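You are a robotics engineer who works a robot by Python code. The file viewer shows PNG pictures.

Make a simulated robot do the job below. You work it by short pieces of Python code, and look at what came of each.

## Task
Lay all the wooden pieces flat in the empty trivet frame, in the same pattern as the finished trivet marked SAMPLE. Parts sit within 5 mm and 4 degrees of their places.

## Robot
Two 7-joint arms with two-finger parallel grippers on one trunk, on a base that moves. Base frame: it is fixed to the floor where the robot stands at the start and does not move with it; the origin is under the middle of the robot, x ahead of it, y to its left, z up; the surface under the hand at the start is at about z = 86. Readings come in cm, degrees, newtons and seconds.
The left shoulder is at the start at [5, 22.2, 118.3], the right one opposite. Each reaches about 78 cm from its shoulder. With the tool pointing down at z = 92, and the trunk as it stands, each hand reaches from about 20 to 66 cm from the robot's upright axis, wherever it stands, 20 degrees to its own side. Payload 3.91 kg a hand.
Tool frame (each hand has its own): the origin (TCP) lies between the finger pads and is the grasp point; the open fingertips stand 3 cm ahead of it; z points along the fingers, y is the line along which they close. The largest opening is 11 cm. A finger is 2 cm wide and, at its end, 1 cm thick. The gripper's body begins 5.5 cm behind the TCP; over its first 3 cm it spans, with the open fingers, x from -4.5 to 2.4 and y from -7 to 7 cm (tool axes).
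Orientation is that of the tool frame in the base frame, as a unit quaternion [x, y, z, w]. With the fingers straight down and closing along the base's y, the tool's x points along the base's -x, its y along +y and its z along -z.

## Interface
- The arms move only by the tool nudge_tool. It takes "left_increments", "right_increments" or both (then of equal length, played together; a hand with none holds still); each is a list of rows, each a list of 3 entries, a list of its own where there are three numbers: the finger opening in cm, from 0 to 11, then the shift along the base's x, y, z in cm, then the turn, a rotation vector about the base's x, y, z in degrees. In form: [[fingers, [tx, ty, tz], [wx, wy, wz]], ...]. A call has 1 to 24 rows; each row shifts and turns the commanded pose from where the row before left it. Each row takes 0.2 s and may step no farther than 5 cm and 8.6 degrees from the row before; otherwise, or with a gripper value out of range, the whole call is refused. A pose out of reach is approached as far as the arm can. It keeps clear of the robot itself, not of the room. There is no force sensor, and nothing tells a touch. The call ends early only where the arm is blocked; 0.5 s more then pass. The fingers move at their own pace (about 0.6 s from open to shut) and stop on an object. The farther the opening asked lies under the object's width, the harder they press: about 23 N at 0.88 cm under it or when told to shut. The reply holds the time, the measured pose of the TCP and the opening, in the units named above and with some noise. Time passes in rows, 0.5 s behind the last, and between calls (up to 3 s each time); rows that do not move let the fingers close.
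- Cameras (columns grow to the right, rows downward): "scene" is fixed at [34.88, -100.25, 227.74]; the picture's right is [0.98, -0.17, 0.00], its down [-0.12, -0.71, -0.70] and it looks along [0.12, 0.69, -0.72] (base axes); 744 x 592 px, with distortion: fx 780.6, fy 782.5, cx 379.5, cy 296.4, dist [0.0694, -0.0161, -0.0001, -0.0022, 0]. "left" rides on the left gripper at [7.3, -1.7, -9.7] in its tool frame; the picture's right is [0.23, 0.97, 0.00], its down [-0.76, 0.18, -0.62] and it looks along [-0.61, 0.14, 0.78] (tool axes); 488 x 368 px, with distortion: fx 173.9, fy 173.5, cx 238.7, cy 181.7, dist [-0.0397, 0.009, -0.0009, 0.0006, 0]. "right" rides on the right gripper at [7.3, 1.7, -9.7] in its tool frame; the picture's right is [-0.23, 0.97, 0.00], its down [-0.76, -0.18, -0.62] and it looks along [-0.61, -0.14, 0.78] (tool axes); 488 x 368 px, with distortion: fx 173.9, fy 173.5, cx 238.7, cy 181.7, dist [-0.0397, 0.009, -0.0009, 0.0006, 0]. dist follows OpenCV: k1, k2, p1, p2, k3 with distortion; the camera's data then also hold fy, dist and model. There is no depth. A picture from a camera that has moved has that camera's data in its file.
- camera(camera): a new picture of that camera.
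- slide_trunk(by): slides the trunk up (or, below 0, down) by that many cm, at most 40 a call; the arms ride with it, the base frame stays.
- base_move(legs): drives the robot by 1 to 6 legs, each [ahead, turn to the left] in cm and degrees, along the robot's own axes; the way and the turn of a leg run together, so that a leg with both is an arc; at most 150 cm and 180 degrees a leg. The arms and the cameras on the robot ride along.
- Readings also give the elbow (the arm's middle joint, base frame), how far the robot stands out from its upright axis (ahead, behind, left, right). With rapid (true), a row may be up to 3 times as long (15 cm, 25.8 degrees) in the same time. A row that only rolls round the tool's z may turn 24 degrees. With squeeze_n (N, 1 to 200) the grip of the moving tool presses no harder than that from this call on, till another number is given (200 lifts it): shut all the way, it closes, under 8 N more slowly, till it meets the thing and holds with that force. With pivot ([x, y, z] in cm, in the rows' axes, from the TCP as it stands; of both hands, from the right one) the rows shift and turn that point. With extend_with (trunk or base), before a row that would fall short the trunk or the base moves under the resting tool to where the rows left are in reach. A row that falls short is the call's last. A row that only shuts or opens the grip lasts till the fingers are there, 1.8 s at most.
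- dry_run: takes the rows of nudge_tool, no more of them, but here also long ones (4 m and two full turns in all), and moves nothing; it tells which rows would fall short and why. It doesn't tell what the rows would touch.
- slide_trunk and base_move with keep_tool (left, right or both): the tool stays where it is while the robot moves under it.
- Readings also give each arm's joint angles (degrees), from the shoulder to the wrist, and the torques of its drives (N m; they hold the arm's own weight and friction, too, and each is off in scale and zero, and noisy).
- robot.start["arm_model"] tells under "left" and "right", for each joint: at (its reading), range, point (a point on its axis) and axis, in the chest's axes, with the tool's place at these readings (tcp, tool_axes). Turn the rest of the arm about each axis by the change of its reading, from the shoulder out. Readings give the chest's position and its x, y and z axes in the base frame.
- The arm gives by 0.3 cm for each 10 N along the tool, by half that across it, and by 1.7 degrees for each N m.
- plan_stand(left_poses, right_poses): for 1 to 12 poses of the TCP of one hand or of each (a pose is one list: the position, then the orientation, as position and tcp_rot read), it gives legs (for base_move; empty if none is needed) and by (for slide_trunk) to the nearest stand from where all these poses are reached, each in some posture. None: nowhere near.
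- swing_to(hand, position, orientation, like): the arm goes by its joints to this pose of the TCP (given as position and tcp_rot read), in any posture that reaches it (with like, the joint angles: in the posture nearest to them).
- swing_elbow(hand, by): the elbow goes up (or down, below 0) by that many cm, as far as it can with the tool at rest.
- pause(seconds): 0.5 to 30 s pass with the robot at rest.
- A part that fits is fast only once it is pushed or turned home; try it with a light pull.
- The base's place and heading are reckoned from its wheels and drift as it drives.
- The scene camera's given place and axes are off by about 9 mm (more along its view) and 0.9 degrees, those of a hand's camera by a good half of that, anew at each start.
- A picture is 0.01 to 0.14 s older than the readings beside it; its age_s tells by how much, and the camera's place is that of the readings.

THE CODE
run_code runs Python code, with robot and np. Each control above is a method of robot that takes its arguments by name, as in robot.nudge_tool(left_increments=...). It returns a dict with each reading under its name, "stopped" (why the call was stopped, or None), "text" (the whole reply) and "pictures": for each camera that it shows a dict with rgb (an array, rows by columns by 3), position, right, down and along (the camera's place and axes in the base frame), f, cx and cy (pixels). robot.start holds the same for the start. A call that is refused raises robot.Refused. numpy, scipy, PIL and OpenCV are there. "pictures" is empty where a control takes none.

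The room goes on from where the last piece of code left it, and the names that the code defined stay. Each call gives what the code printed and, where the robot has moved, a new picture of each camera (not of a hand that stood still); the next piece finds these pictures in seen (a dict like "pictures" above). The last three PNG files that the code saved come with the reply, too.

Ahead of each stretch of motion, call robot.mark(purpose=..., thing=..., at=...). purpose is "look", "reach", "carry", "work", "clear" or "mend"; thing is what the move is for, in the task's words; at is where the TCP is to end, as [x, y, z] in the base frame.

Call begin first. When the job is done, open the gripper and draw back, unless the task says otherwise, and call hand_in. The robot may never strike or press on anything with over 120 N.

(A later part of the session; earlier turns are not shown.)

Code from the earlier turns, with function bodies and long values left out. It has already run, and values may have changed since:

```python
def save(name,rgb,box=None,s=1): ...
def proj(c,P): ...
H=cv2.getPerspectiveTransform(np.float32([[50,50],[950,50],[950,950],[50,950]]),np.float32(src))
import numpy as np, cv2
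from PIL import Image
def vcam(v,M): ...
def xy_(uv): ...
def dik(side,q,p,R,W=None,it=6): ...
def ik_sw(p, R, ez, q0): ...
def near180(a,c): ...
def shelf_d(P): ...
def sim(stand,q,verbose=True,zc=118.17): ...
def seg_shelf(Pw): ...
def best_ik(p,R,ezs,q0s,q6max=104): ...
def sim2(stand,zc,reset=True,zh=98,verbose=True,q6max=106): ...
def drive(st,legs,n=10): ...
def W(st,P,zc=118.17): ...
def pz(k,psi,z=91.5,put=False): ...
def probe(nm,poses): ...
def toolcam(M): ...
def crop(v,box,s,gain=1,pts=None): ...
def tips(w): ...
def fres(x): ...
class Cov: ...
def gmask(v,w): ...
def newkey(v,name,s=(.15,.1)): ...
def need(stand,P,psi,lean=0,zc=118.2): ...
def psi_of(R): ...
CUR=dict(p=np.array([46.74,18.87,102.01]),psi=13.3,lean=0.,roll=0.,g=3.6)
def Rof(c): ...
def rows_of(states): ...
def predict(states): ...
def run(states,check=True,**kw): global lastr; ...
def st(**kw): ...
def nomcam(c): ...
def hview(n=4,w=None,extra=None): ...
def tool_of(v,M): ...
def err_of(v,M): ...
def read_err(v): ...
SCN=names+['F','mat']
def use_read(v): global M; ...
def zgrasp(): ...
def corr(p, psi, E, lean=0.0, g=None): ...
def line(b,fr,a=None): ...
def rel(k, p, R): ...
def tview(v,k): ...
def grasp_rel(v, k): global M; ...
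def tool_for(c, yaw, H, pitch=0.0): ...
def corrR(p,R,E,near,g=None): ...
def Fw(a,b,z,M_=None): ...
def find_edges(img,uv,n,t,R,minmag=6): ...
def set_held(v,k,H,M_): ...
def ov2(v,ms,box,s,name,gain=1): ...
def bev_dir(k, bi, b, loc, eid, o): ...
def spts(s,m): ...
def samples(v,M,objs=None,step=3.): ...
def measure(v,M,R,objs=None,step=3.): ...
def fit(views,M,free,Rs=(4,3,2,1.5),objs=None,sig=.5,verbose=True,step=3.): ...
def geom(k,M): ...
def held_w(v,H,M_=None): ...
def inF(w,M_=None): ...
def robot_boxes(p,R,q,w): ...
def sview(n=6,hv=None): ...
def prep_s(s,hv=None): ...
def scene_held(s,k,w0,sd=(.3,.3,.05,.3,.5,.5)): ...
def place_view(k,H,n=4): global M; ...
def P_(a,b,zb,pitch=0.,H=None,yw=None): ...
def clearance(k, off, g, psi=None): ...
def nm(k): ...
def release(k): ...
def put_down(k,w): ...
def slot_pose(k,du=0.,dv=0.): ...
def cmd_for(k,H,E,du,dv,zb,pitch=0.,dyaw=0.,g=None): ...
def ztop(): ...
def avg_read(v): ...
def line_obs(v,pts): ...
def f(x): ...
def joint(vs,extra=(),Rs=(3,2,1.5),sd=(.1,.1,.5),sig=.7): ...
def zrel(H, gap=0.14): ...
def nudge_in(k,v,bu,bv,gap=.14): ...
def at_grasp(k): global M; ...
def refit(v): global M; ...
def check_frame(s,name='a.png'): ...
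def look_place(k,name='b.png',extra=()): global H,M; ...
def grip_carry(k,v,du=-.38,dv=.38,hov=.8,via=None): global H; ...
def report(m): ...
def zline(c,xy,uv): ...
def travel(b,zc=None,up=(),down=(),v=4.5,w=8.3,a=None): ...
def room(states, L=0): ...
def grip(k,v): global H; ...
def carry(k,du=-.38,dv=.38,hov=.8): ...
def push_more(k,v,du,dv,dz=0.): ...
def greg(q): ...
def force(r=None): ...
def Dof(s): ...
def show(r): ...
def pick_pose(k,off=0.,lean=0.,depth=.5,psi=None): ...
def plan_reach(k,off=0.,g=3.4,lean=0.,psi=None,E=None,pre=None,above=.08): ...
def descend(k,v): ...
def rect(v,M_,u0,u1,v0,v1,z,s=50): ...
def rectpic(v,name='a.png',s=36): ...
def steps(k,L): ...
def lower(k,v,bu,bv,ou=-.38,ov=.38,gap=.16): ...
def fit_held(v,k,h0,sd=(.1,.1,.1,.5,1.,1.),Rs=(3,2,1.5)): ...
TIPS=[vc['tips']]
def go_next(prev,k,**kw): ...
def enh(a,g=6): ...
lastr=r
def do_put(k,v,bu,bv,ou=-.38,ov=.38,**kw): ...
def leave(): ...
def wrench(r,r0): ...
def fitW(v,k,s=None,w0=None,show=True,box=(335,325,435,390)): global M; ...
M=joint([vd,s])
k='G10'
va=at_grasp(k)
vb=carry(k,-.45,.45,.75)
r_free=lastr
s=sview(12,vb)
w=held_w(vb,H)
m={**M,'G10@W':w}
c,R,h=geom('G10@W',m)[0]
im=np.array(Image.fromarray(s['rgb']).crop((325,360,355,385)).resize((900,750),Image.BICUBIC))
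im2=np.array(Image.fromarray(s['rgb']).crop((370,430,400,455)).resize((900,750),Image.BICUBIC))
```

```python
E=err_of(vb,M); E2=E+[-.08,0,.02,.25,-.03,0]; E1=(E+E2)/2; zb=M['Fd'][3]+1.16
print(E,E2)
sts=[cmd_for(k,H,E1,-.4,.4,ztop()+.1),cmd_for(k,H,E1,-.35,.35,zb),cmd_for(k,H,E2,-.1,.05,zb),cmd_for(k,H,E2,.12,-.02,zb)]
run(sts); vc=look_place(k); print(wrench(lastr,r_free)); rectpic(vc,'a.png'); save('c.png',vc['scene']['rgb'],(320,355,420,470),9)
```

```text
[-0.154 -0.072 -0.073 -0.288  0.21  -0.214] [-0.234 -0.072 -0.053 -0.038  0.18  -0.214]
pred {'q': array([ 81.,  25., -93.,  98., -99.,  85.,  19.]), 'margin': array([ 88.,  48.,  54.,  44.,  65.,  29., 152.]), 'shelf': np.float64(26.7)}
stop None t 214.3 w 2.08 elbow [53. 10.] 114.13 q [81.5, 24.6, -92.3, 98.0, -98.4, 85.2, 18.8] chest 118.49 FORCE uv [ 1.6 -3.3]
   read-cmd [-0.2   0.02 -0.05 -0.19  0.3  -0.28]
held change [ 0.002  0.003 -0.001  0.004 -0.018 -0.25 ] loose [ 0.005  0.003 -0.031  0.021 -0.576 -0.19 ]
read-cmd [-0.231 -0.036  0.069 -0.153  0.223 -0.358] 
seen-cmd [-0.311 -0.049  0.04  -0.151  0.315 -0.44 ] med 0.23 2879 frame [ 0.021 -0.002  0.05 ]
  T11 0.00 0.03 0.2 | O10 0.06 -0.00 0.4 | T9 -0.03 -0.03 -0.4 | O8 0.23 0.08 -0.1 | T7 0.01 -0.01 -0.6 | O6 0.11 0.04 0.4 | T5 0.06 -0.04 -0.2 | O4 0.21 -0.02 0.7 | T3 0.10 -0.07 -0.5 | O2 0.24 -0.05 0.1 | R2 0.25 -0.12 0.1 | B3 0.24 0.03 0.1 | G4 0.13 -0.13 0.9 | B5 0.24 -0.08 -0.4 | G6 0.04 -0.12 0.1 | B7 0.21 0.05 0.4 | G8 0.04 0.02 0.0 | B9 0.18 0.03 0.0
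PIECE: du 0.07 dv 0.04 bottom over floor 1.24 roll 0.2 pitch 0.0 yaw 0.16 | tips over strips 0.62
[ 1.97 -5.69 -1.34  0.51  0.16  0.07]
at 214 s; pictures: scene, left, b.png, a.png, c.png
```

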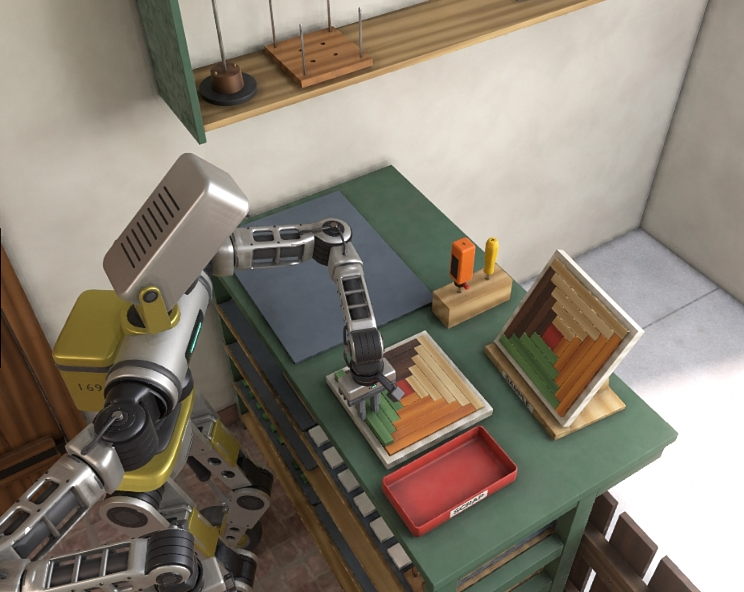

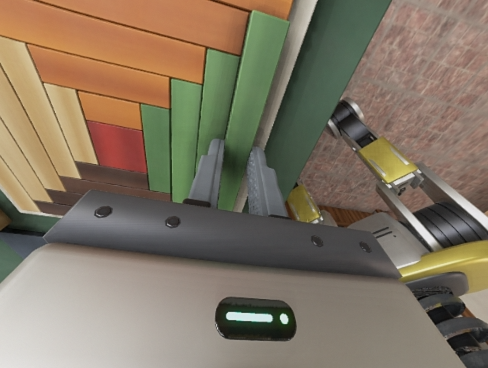

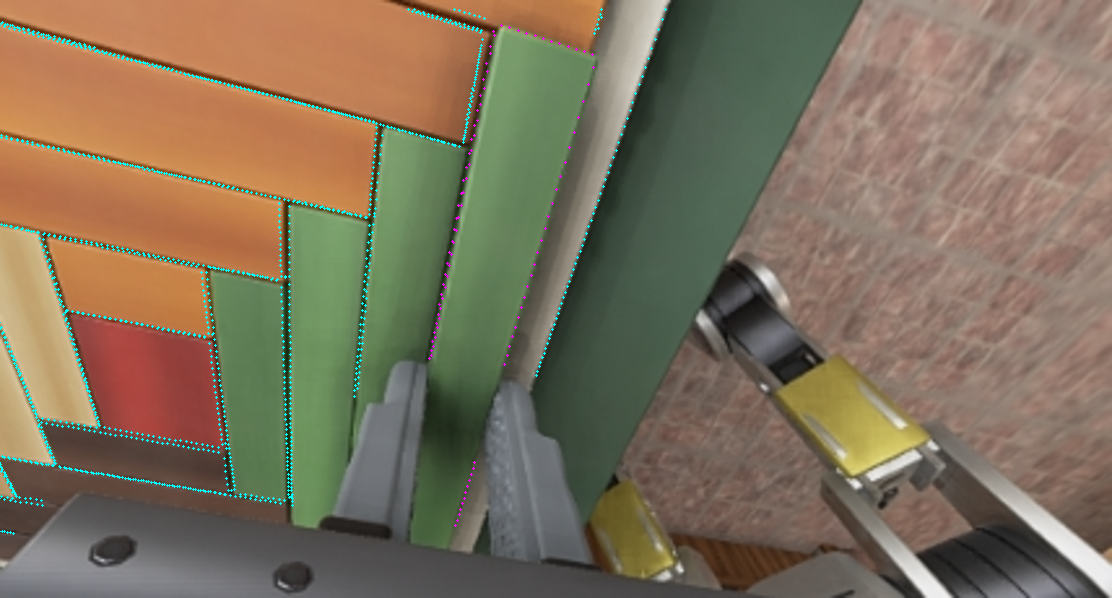

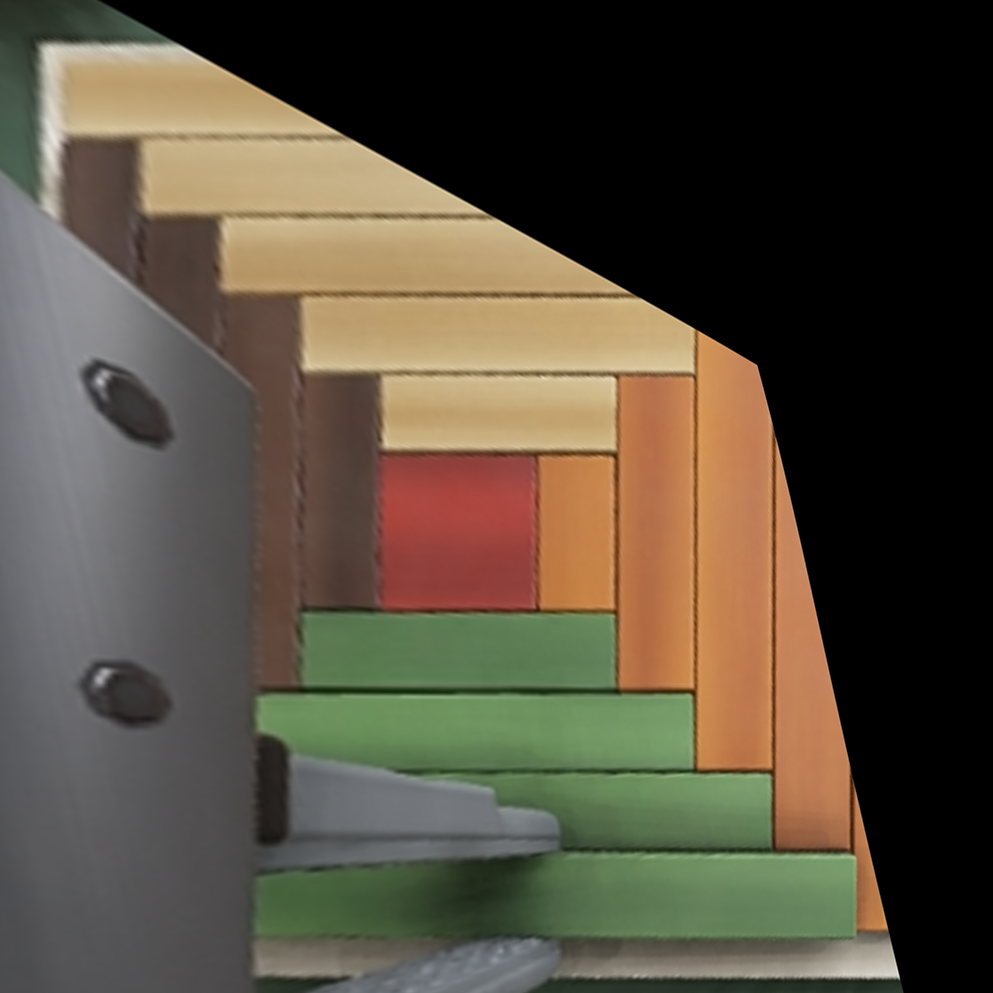

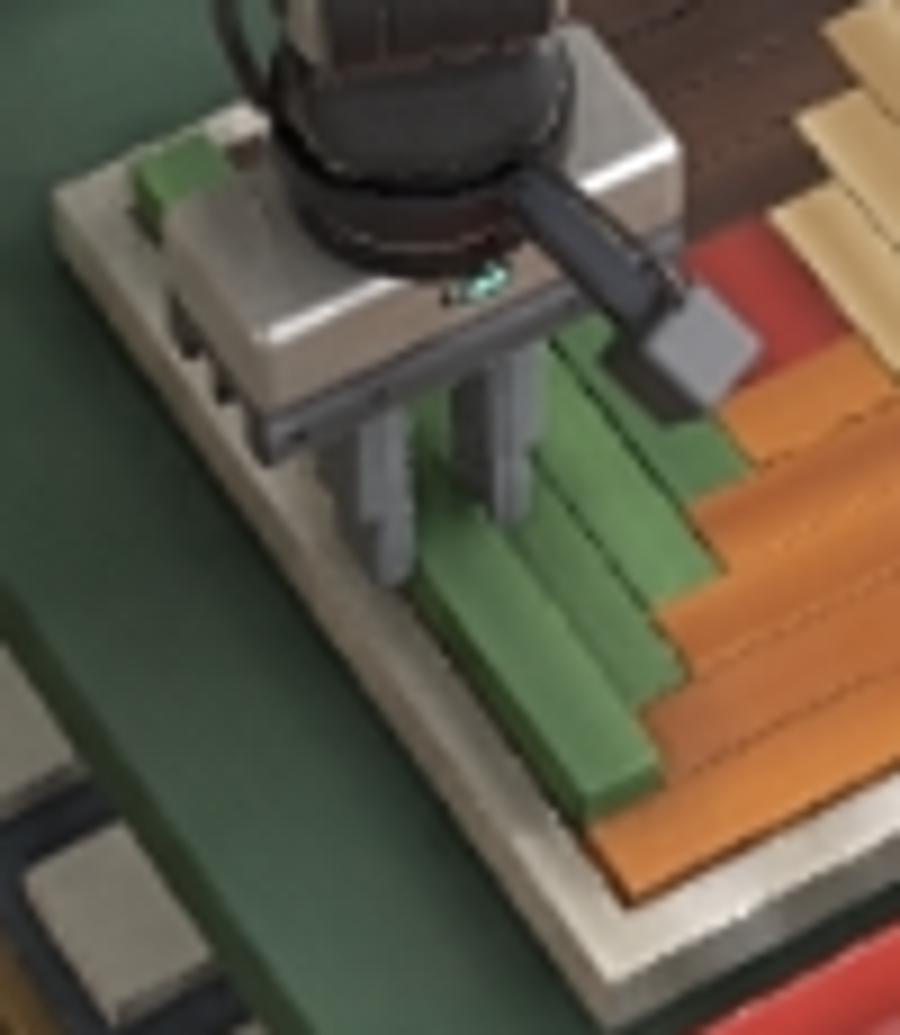

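```python
vc=steps(k,[(-.01,.08,-.12),(0,.01,-.36)]); print(wrench(lastr,r_free)); rectpic(vc,'a.png'); save('c.png',vc['scene']['rgb'],(320,355,420,470),9)
```

```text
stop None t 215.0 w 2.08 elbow [53. 10.] 113.76 q [81.0, 24.8, -92.6, 98.0, -98.9, 84.6, 18.9] chest 118.49 FORCE uv [ 2.1 -2.1]
   read-cmd [-0.1  -0.07  0.09 -0.25  0.21 -0.28]
held change [-0.004 -0.005  0.002 -0.003 -0.01  -0.091] loose [-0.001 -0.005  0.041 -0.008  0.089 -0.068]
read-cmd [-0.205 -0.12   0.119 -0.269  0.167 -0.302] 
seen-cmd [-0.248 -0.099  0.105 -0.323  0.201 -0.303] med 0.23 2816 frame [-0.     0.002 -0.028]
  T11 0.00 0.08 0.0 | O10 0.06 -0.01 0.5 | T9 -0.03 0.01 -0.4 | O8 0.23 0.08 -0.1 | T7 -0.01 -0.02 -0.6 | O6 0.10 0.04 0.4 | T5 0.06 -0.05 -0.2 | O4 0.21 -0.04 0.6 | T3 0.09 -0.07 -0.3 | O2 0.22 -0.05 0.1 | R2 0.23 -0.13 0.0 | B3 0.22 0.02 -0.1 | G4 0.12 -0.16 1.0 | B5 0.23 -0.07 -0.4 | G6 0.05 -0.13 -0.1 | B7 0.21 0.03 0.3 | G8 0.04 0.02 -0.1 | B9 0.17 0.02 0.0
PIECE: du 0.11 dv 0.05 bottom over floor 0.81 roll 0.1 pitch 0.2 yaw 0.16 | tips over strips 0.20
[ 1.64  1.18 -0.44 -0.79 -0.04 -0.07]
at 215 s; pictures: scene, left, b.png, a.png, c.png
```

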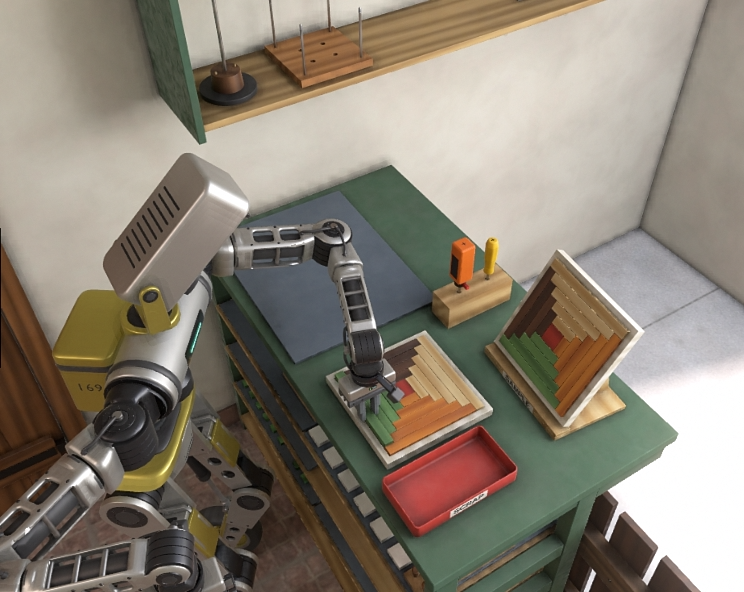

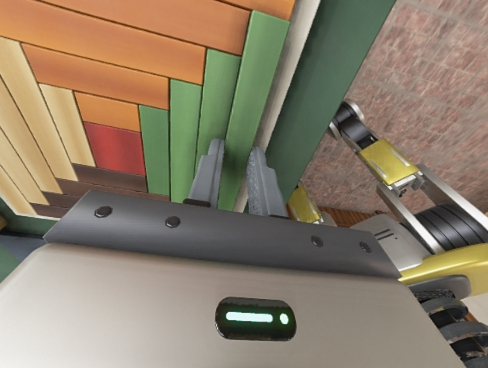

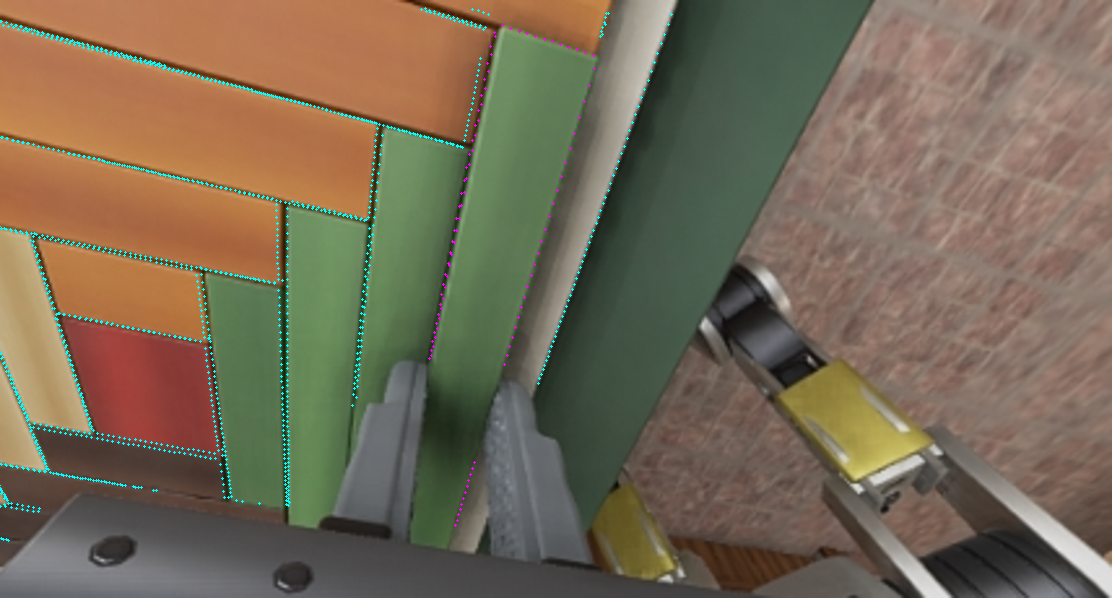

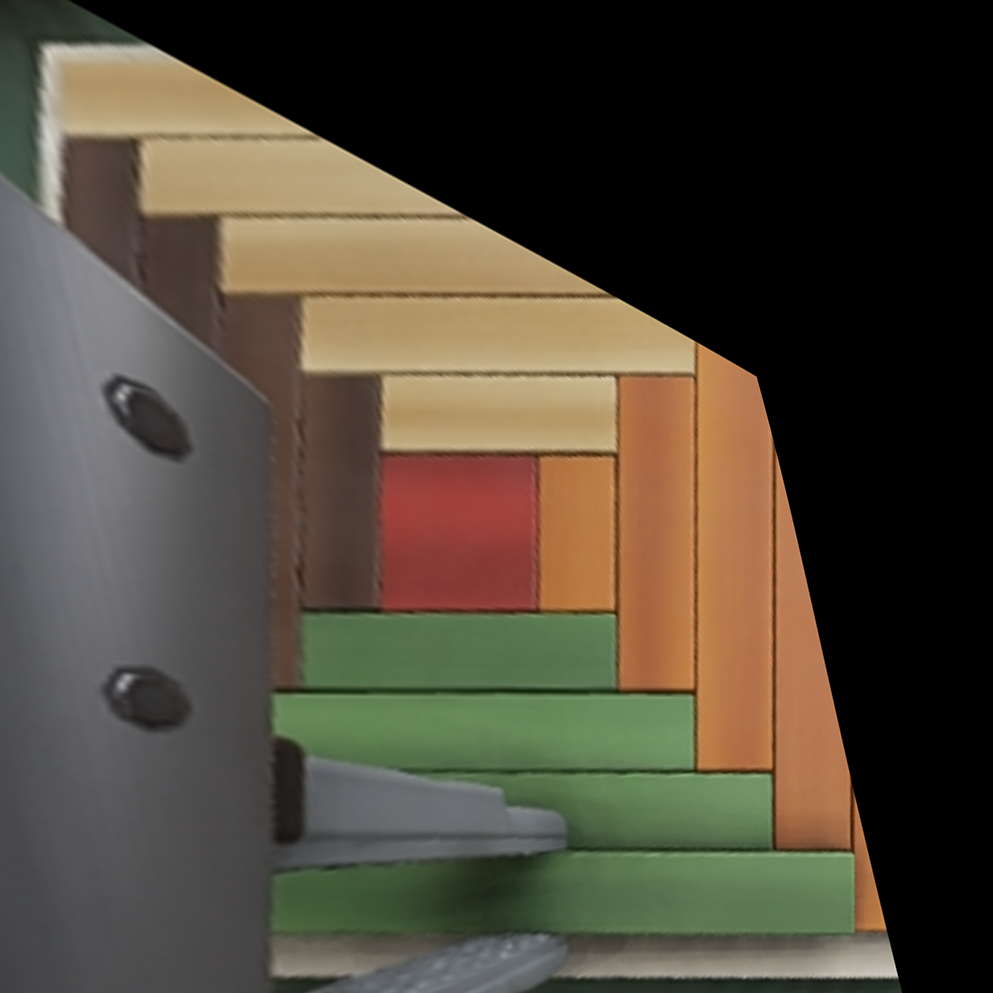

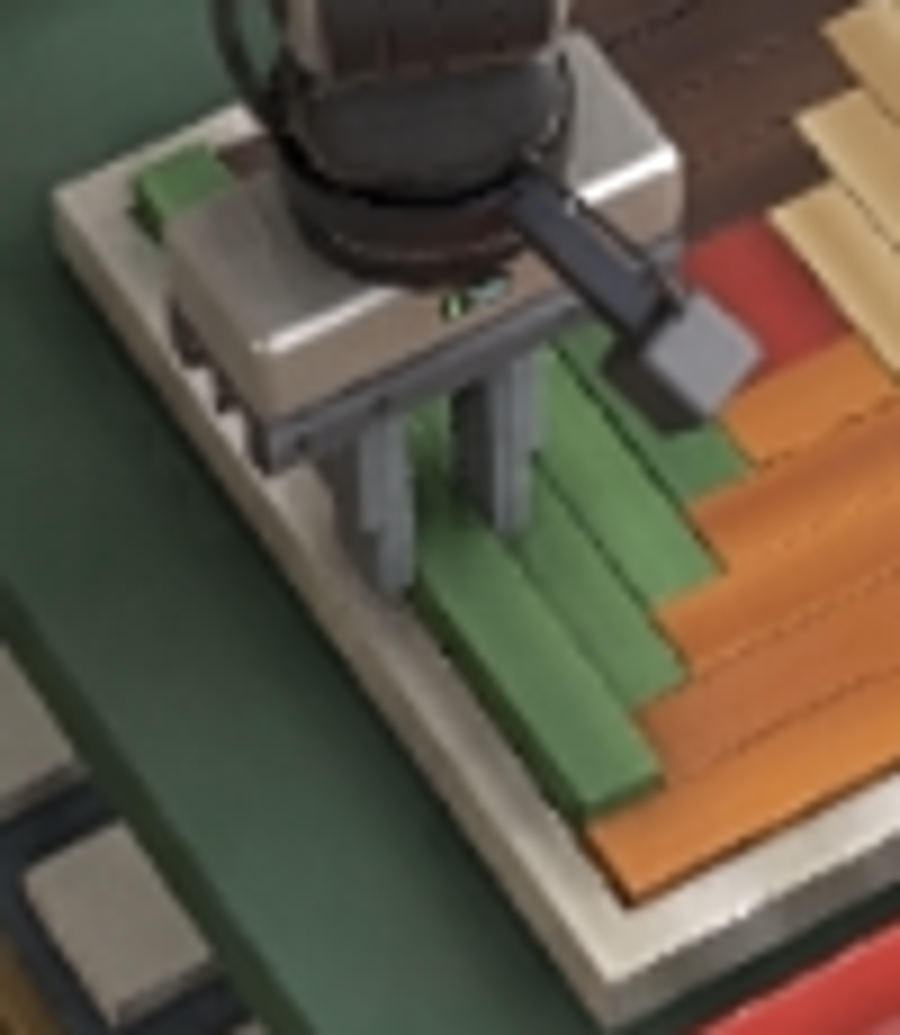

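```python
TIPS[0]=vc['tips']; pre=leave(); print([ (s['p']-CUR['p']).round(2).tolist()+[round(s['g'],2)] for s in pre])
robot.mark(purpose='clear',thing=nm('G10'),at=[float(x) for x in pre[-1]['p']])
run(pre[:-2],check=False)
a,b,y=slot_pose('G10',.05,.02); put_down('G10',np.r_[Fw(a,b,0)[:2],y])
vd=hview(); avg_read(vd); M=fit([vd],M,[vd['key']],Rs=(4,3,2),verbose=False,sig=1.)
s=sview(12,vd); save('c.png',s['rgb'],(320,355,420,470),9); rectpic(vd,'a.png')
```

```text
[[0.0, 0.0, 0.0, np.float64(2.94)], [0.0, 0.0, 0.7, np.float64(2.94)], [0.0, 0.0, 2.0, np.float64(2.94)]]
stop None t 215.6 w 2.99 elbow [53. 10.] 113.89 q [80.9, 24.7, -92.6, 97.8, -99.0, 84.5, 18.7] chest 118.49 FORCE uv [0.  0.1]
   read-cmd [ 0.03 -0.05 -0.09 -0.25  0.21 -0.28]
at 216 s; pictures: scene, left, c.png, a.png
```

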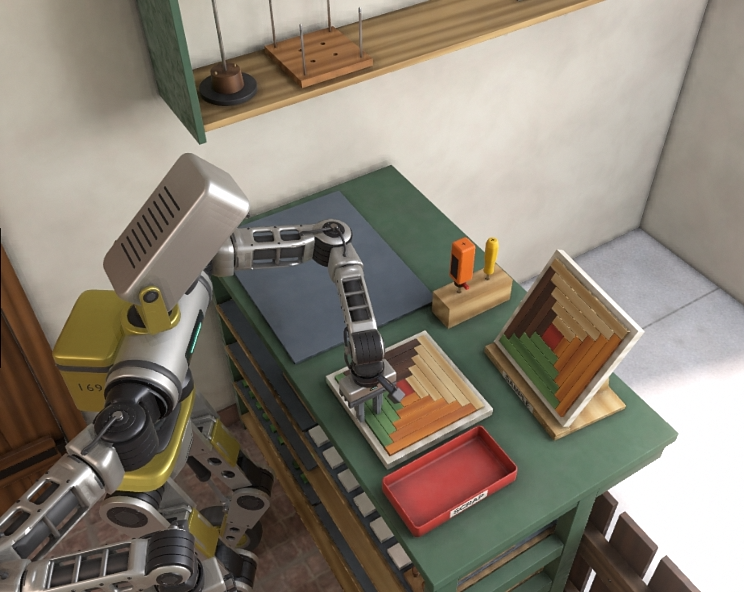

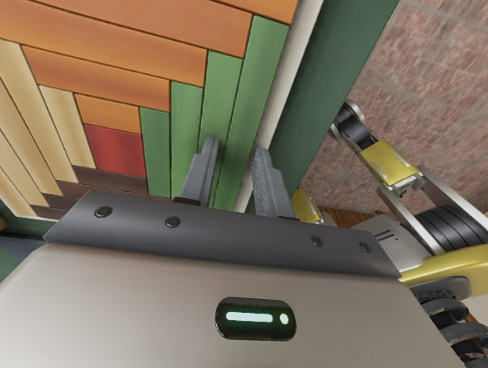

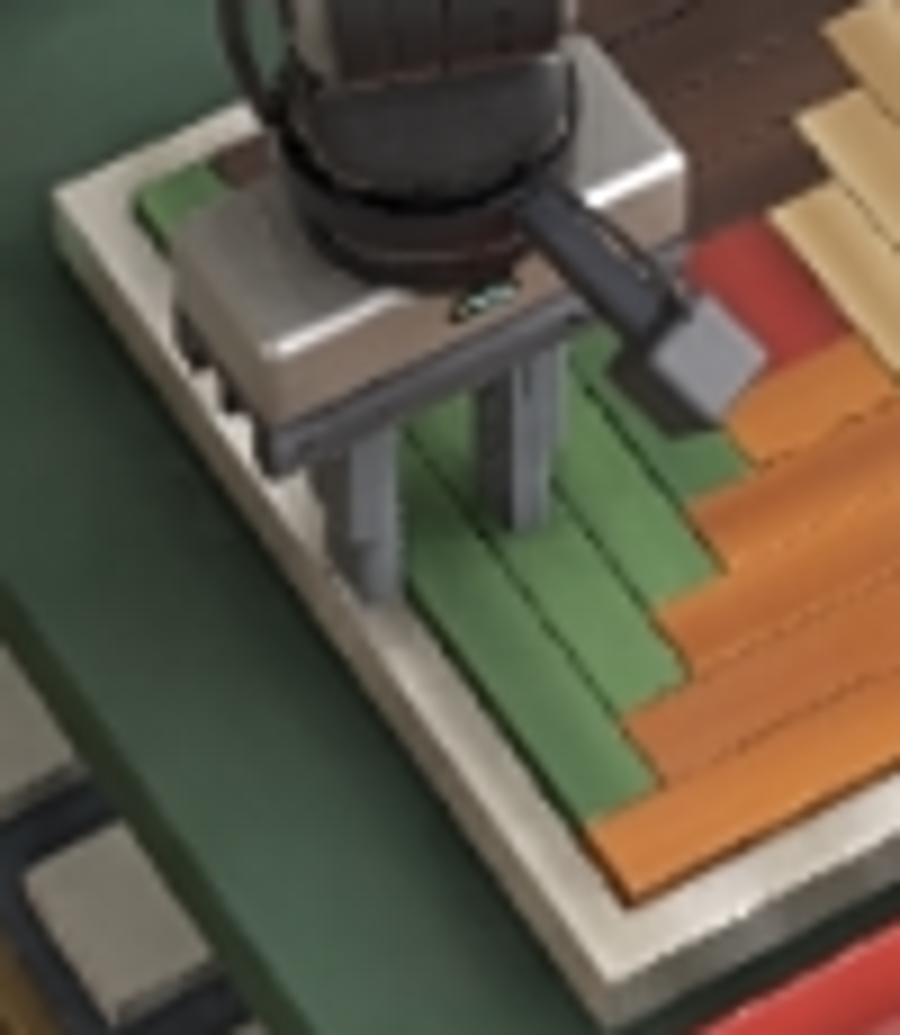

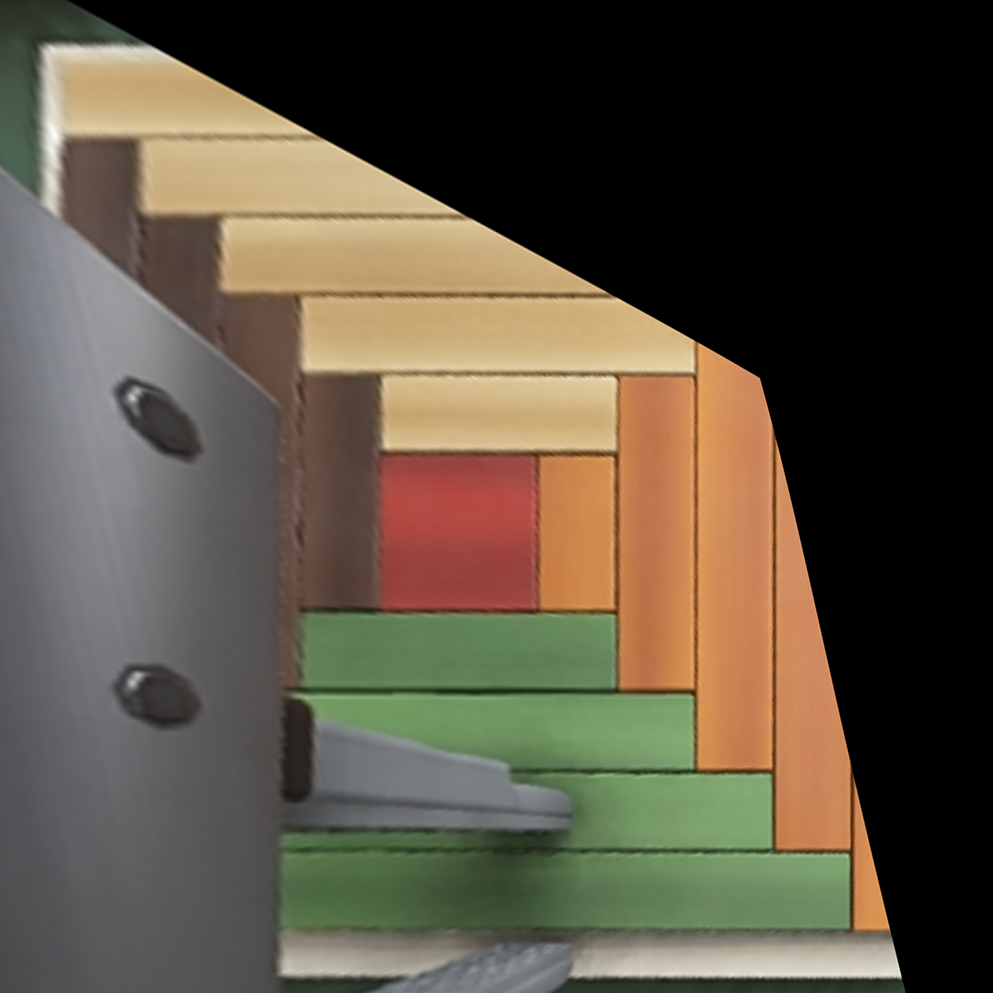

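```python
up=pre[-2:]; tg=st(p=np.r_[xy_((45.,-8.)),106.],g=8.)
sts=up+travel(tg,a=up[-1]); n=len(sts)-2
for i,a in enumerate(sts[2:]): a['g']=float(up[-1]['g']+(8-up[-1]['g'])*min(1,(i+1)/3))
print(len(sts),predict(sts),room(sts))
robot.mark(purpose='clear',thing='trivet frame',at=[float(x) for x in tg['p']])
run(sts)
vf=hview(); avg_read(vf); M=fit([vf],M,[vf['key']],Rs=(5,3,2),verbose=False,sig=1.); sf=sview(16,vf); M=joint([vf,sf],sd=(.2,.2,1.)); report(M)
save('a.png',sf['rgb'],(315,240,665,480),3.4); rectpic(vf,'b.png'); rectpic(sf,'c.png')
```

```text
7 {'q': array([ 94.,  43., -82., 119., -82.,  98.,  22.]), 'margin': array([ 76.,  48.,  55.,  25.,  65.,  17., 150.]), 'shelf': np.float64(19.8)} [28.5 26.9 27.1 64.8]
pred {'q': array([ 94.,  43., -82., 119., -82.,  98.,  22.]), 'margin': array([ 76.,  48.,  55.,  25.,  65.,  17., 150.]), 'shelf': np.float64(19.8)}
stop None t 217.5 w 7.96 elbow [53. 19.] 120.27 q [94.0, 43.1, -81.1, 118.8, -82.1, 98.7, 21.5] chest 118.49 FORCE uv [0.  0.5]
   read-cmd [-0.04  0.04 -0.04 -0.06  0.08 -0.44]
  T11 0.06 0.19 -0.1 | O10 0.16 -0.02 0.6 | T9 0.00 -0.04 -0.1 | O8 0.25 0.06 0.0 | T7 0.01 -0.07 -0.3 | O6 0.21 0.02 0.5 | T5 0.05 -0.11 -0.1 | O4 0.27 0.01 0.5 | T3 0.07 -0.13 -0.1 | O2 0.29 -0.04 0.3 | R2 0.21 -0.14 0.2 | B3 0.20 0.02 0.0 | G4 0.06 -0.15 0.5 | B5 0.20 -0.13 -0.4 | G6 0.01 -0.11 0.0 | B7 0.18 0.01 1.3 | G8 -0.03 -0.08 -0.0 | B9 0.14 0.05 0.0 | G10 0.03 0.07 0.8
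at 218 s; pictures: scene, left, a.png, b.png, c.png
```

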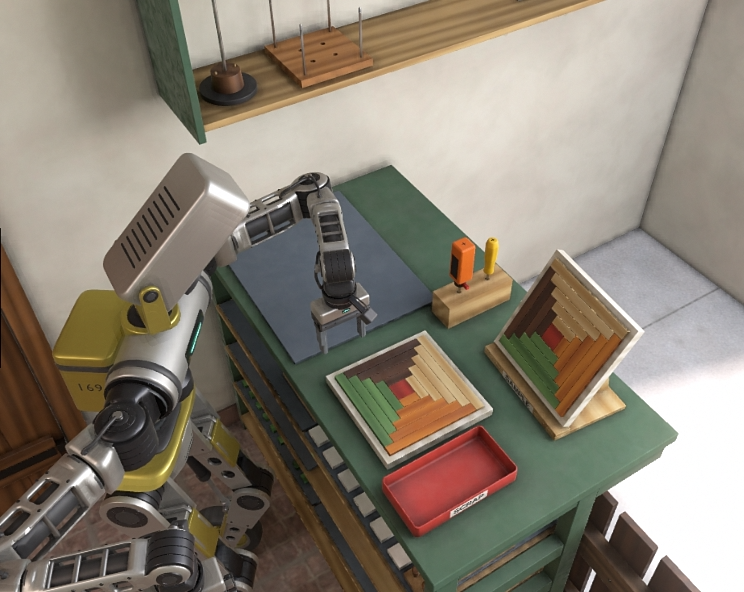

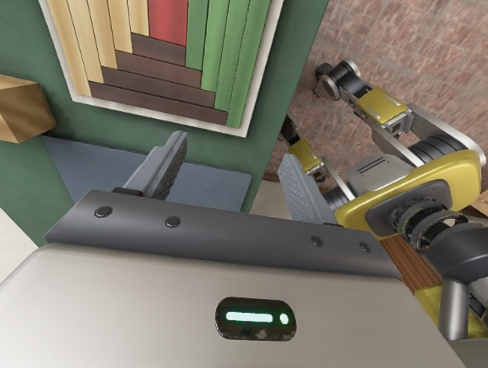

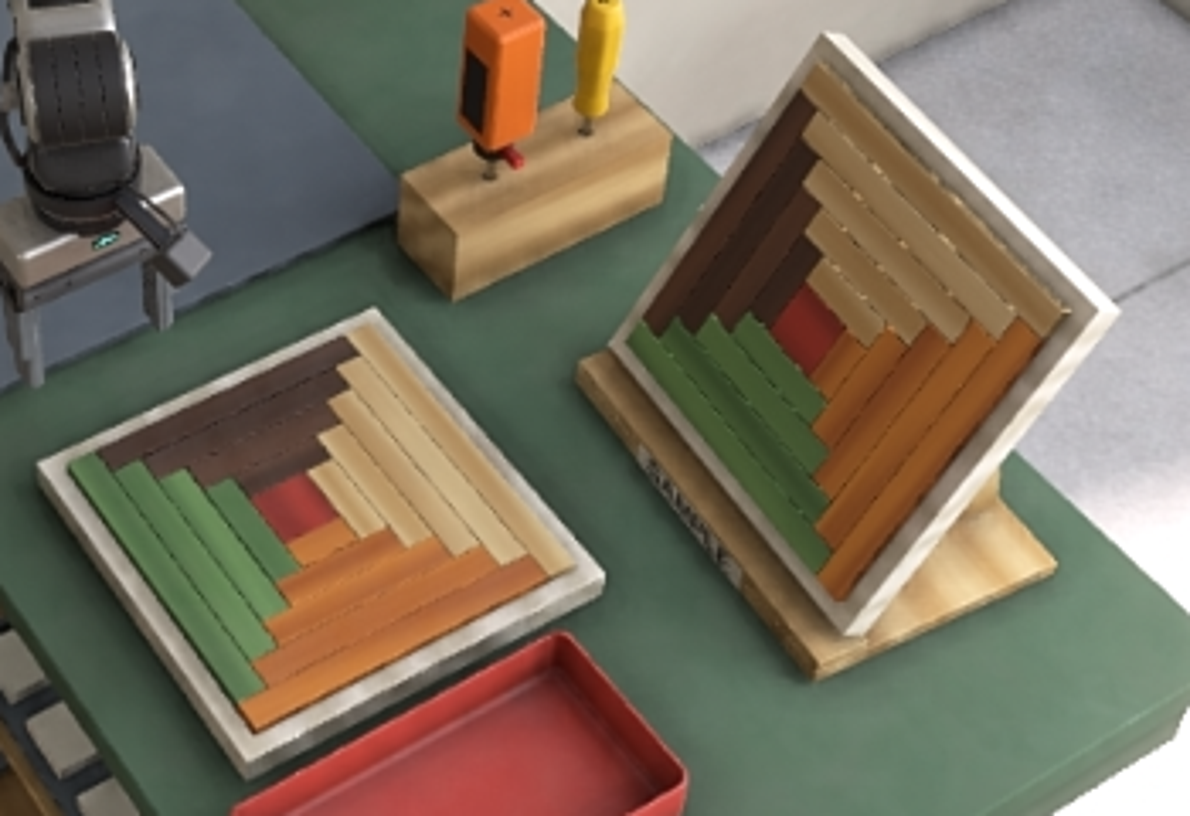

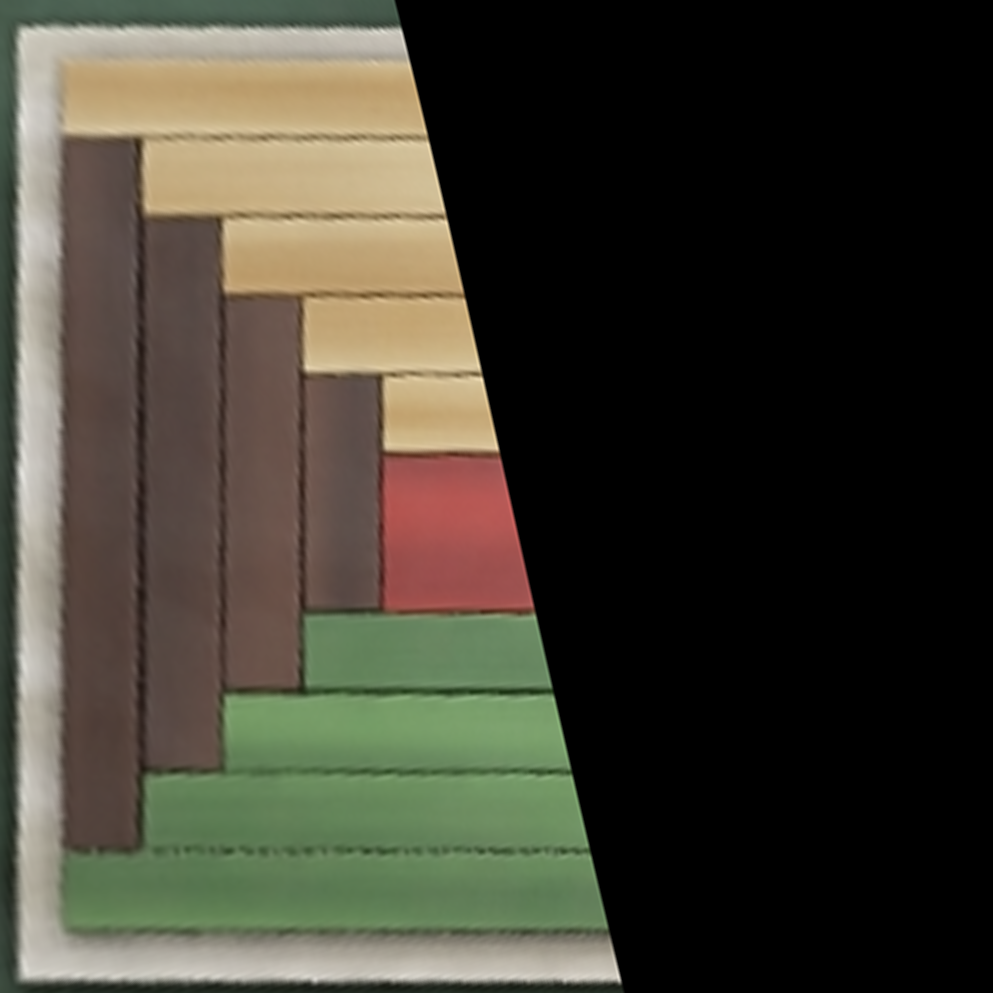

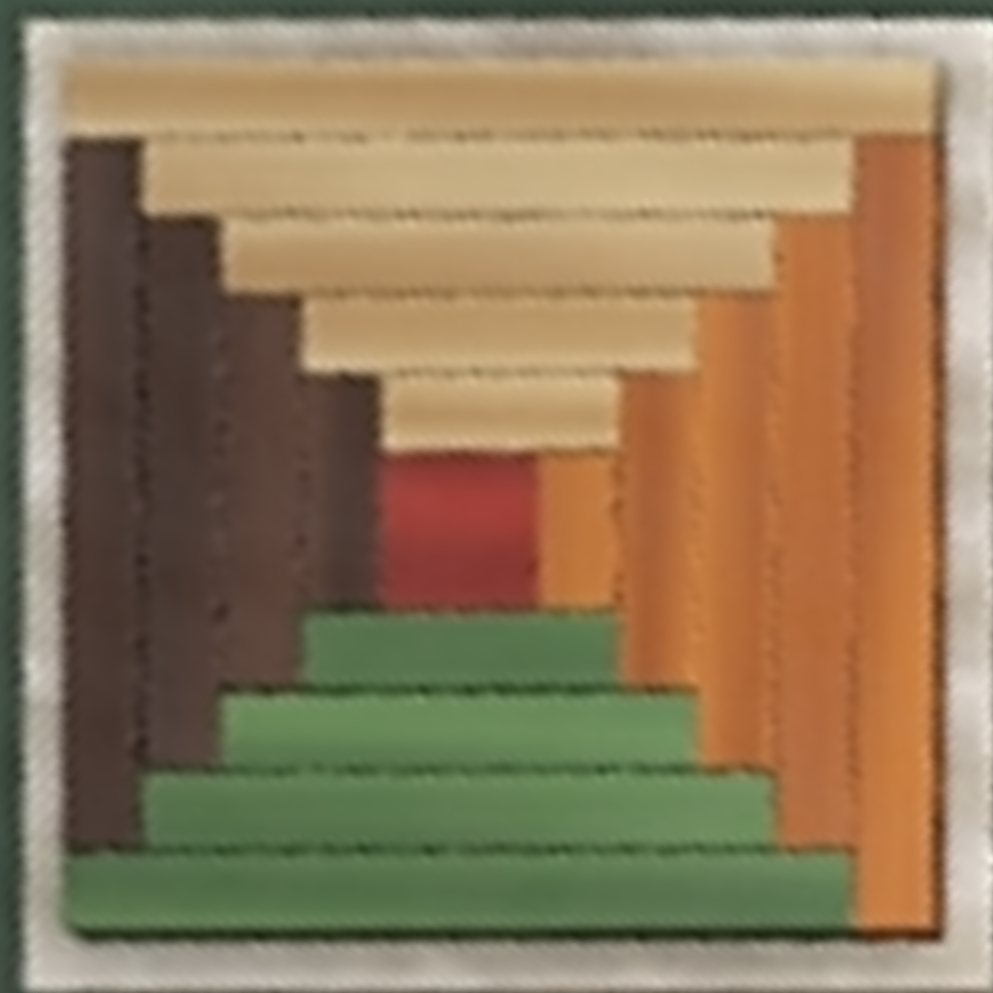

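```python
f=lambda x,y:(315+x/3.4-.5,240+y/3.4-.5)
dst=np.float32([[0,0],[500,0],[500,500],[0,500]])+20
out=[]
for q in ([(375,308),(606,575),(246,764),(37,466)],[(826,31),(1100,312),(838,630),(610,346)]):
    Hm=cv2.getPerspectiveTransform(np.float32([f(*p) for p in q]),dst); out.append(cv2.warpPerspective(sf['rgb'],Hm,(540,540),flags=cv2.INTER_CUBIC))
Image.fromarray(np.hstack(out)).save('a.png')
Image.fromarray(np.hstack([robot.start['pictures']['scene']['rgb'],sf['rgb']])).save('b.png')
print(len([o for o in SCN if o.endswith('@F')]),[o for o in SCN if not o.endswith('@F')],lastr['left_position'],lastr['right_position'],lastr['right_width'])
```

```text
19 ['F', 'mat'] [44.82, 8.78, 105.96] [14.15, -44.59, 105.18] 10.99
at 218 s; pictures: a.png, b.png
```

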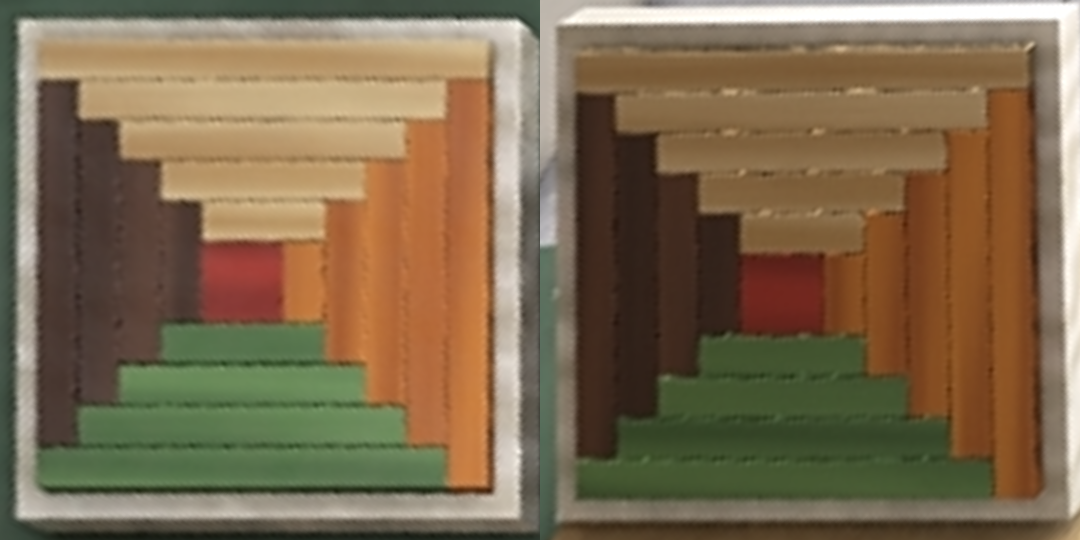

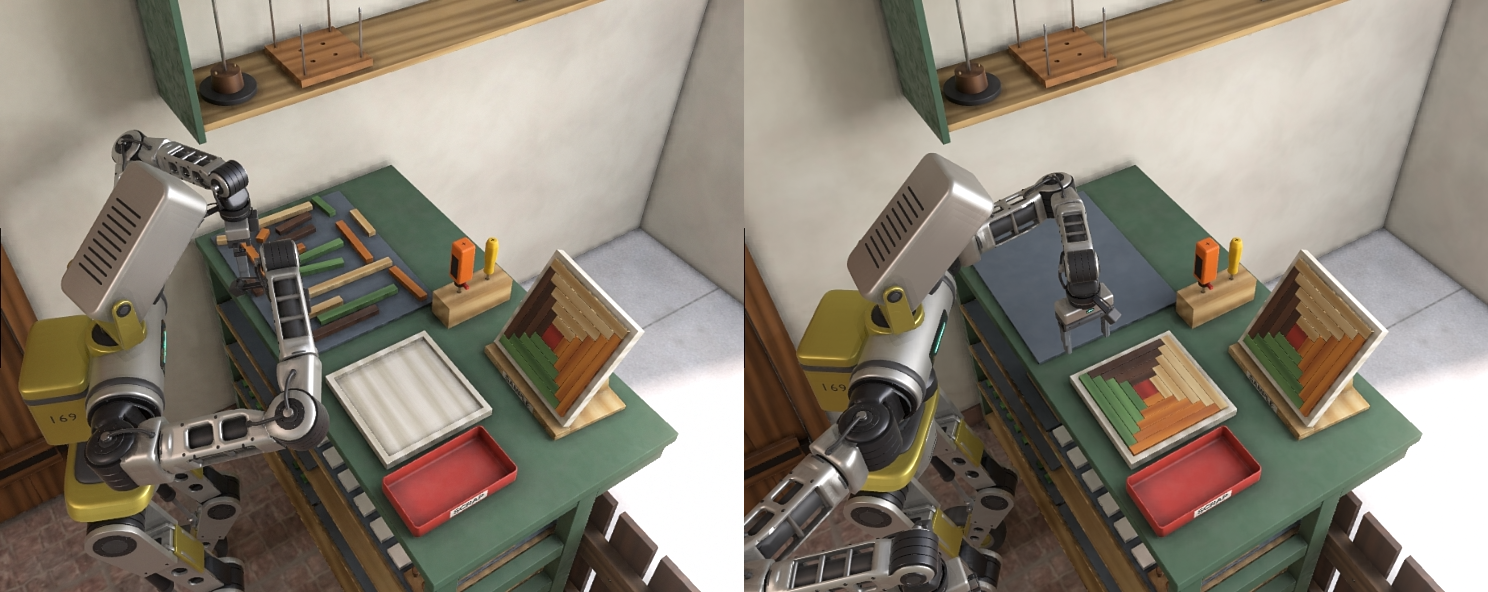

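Request:
hand_in()

```text
Handed in.
```

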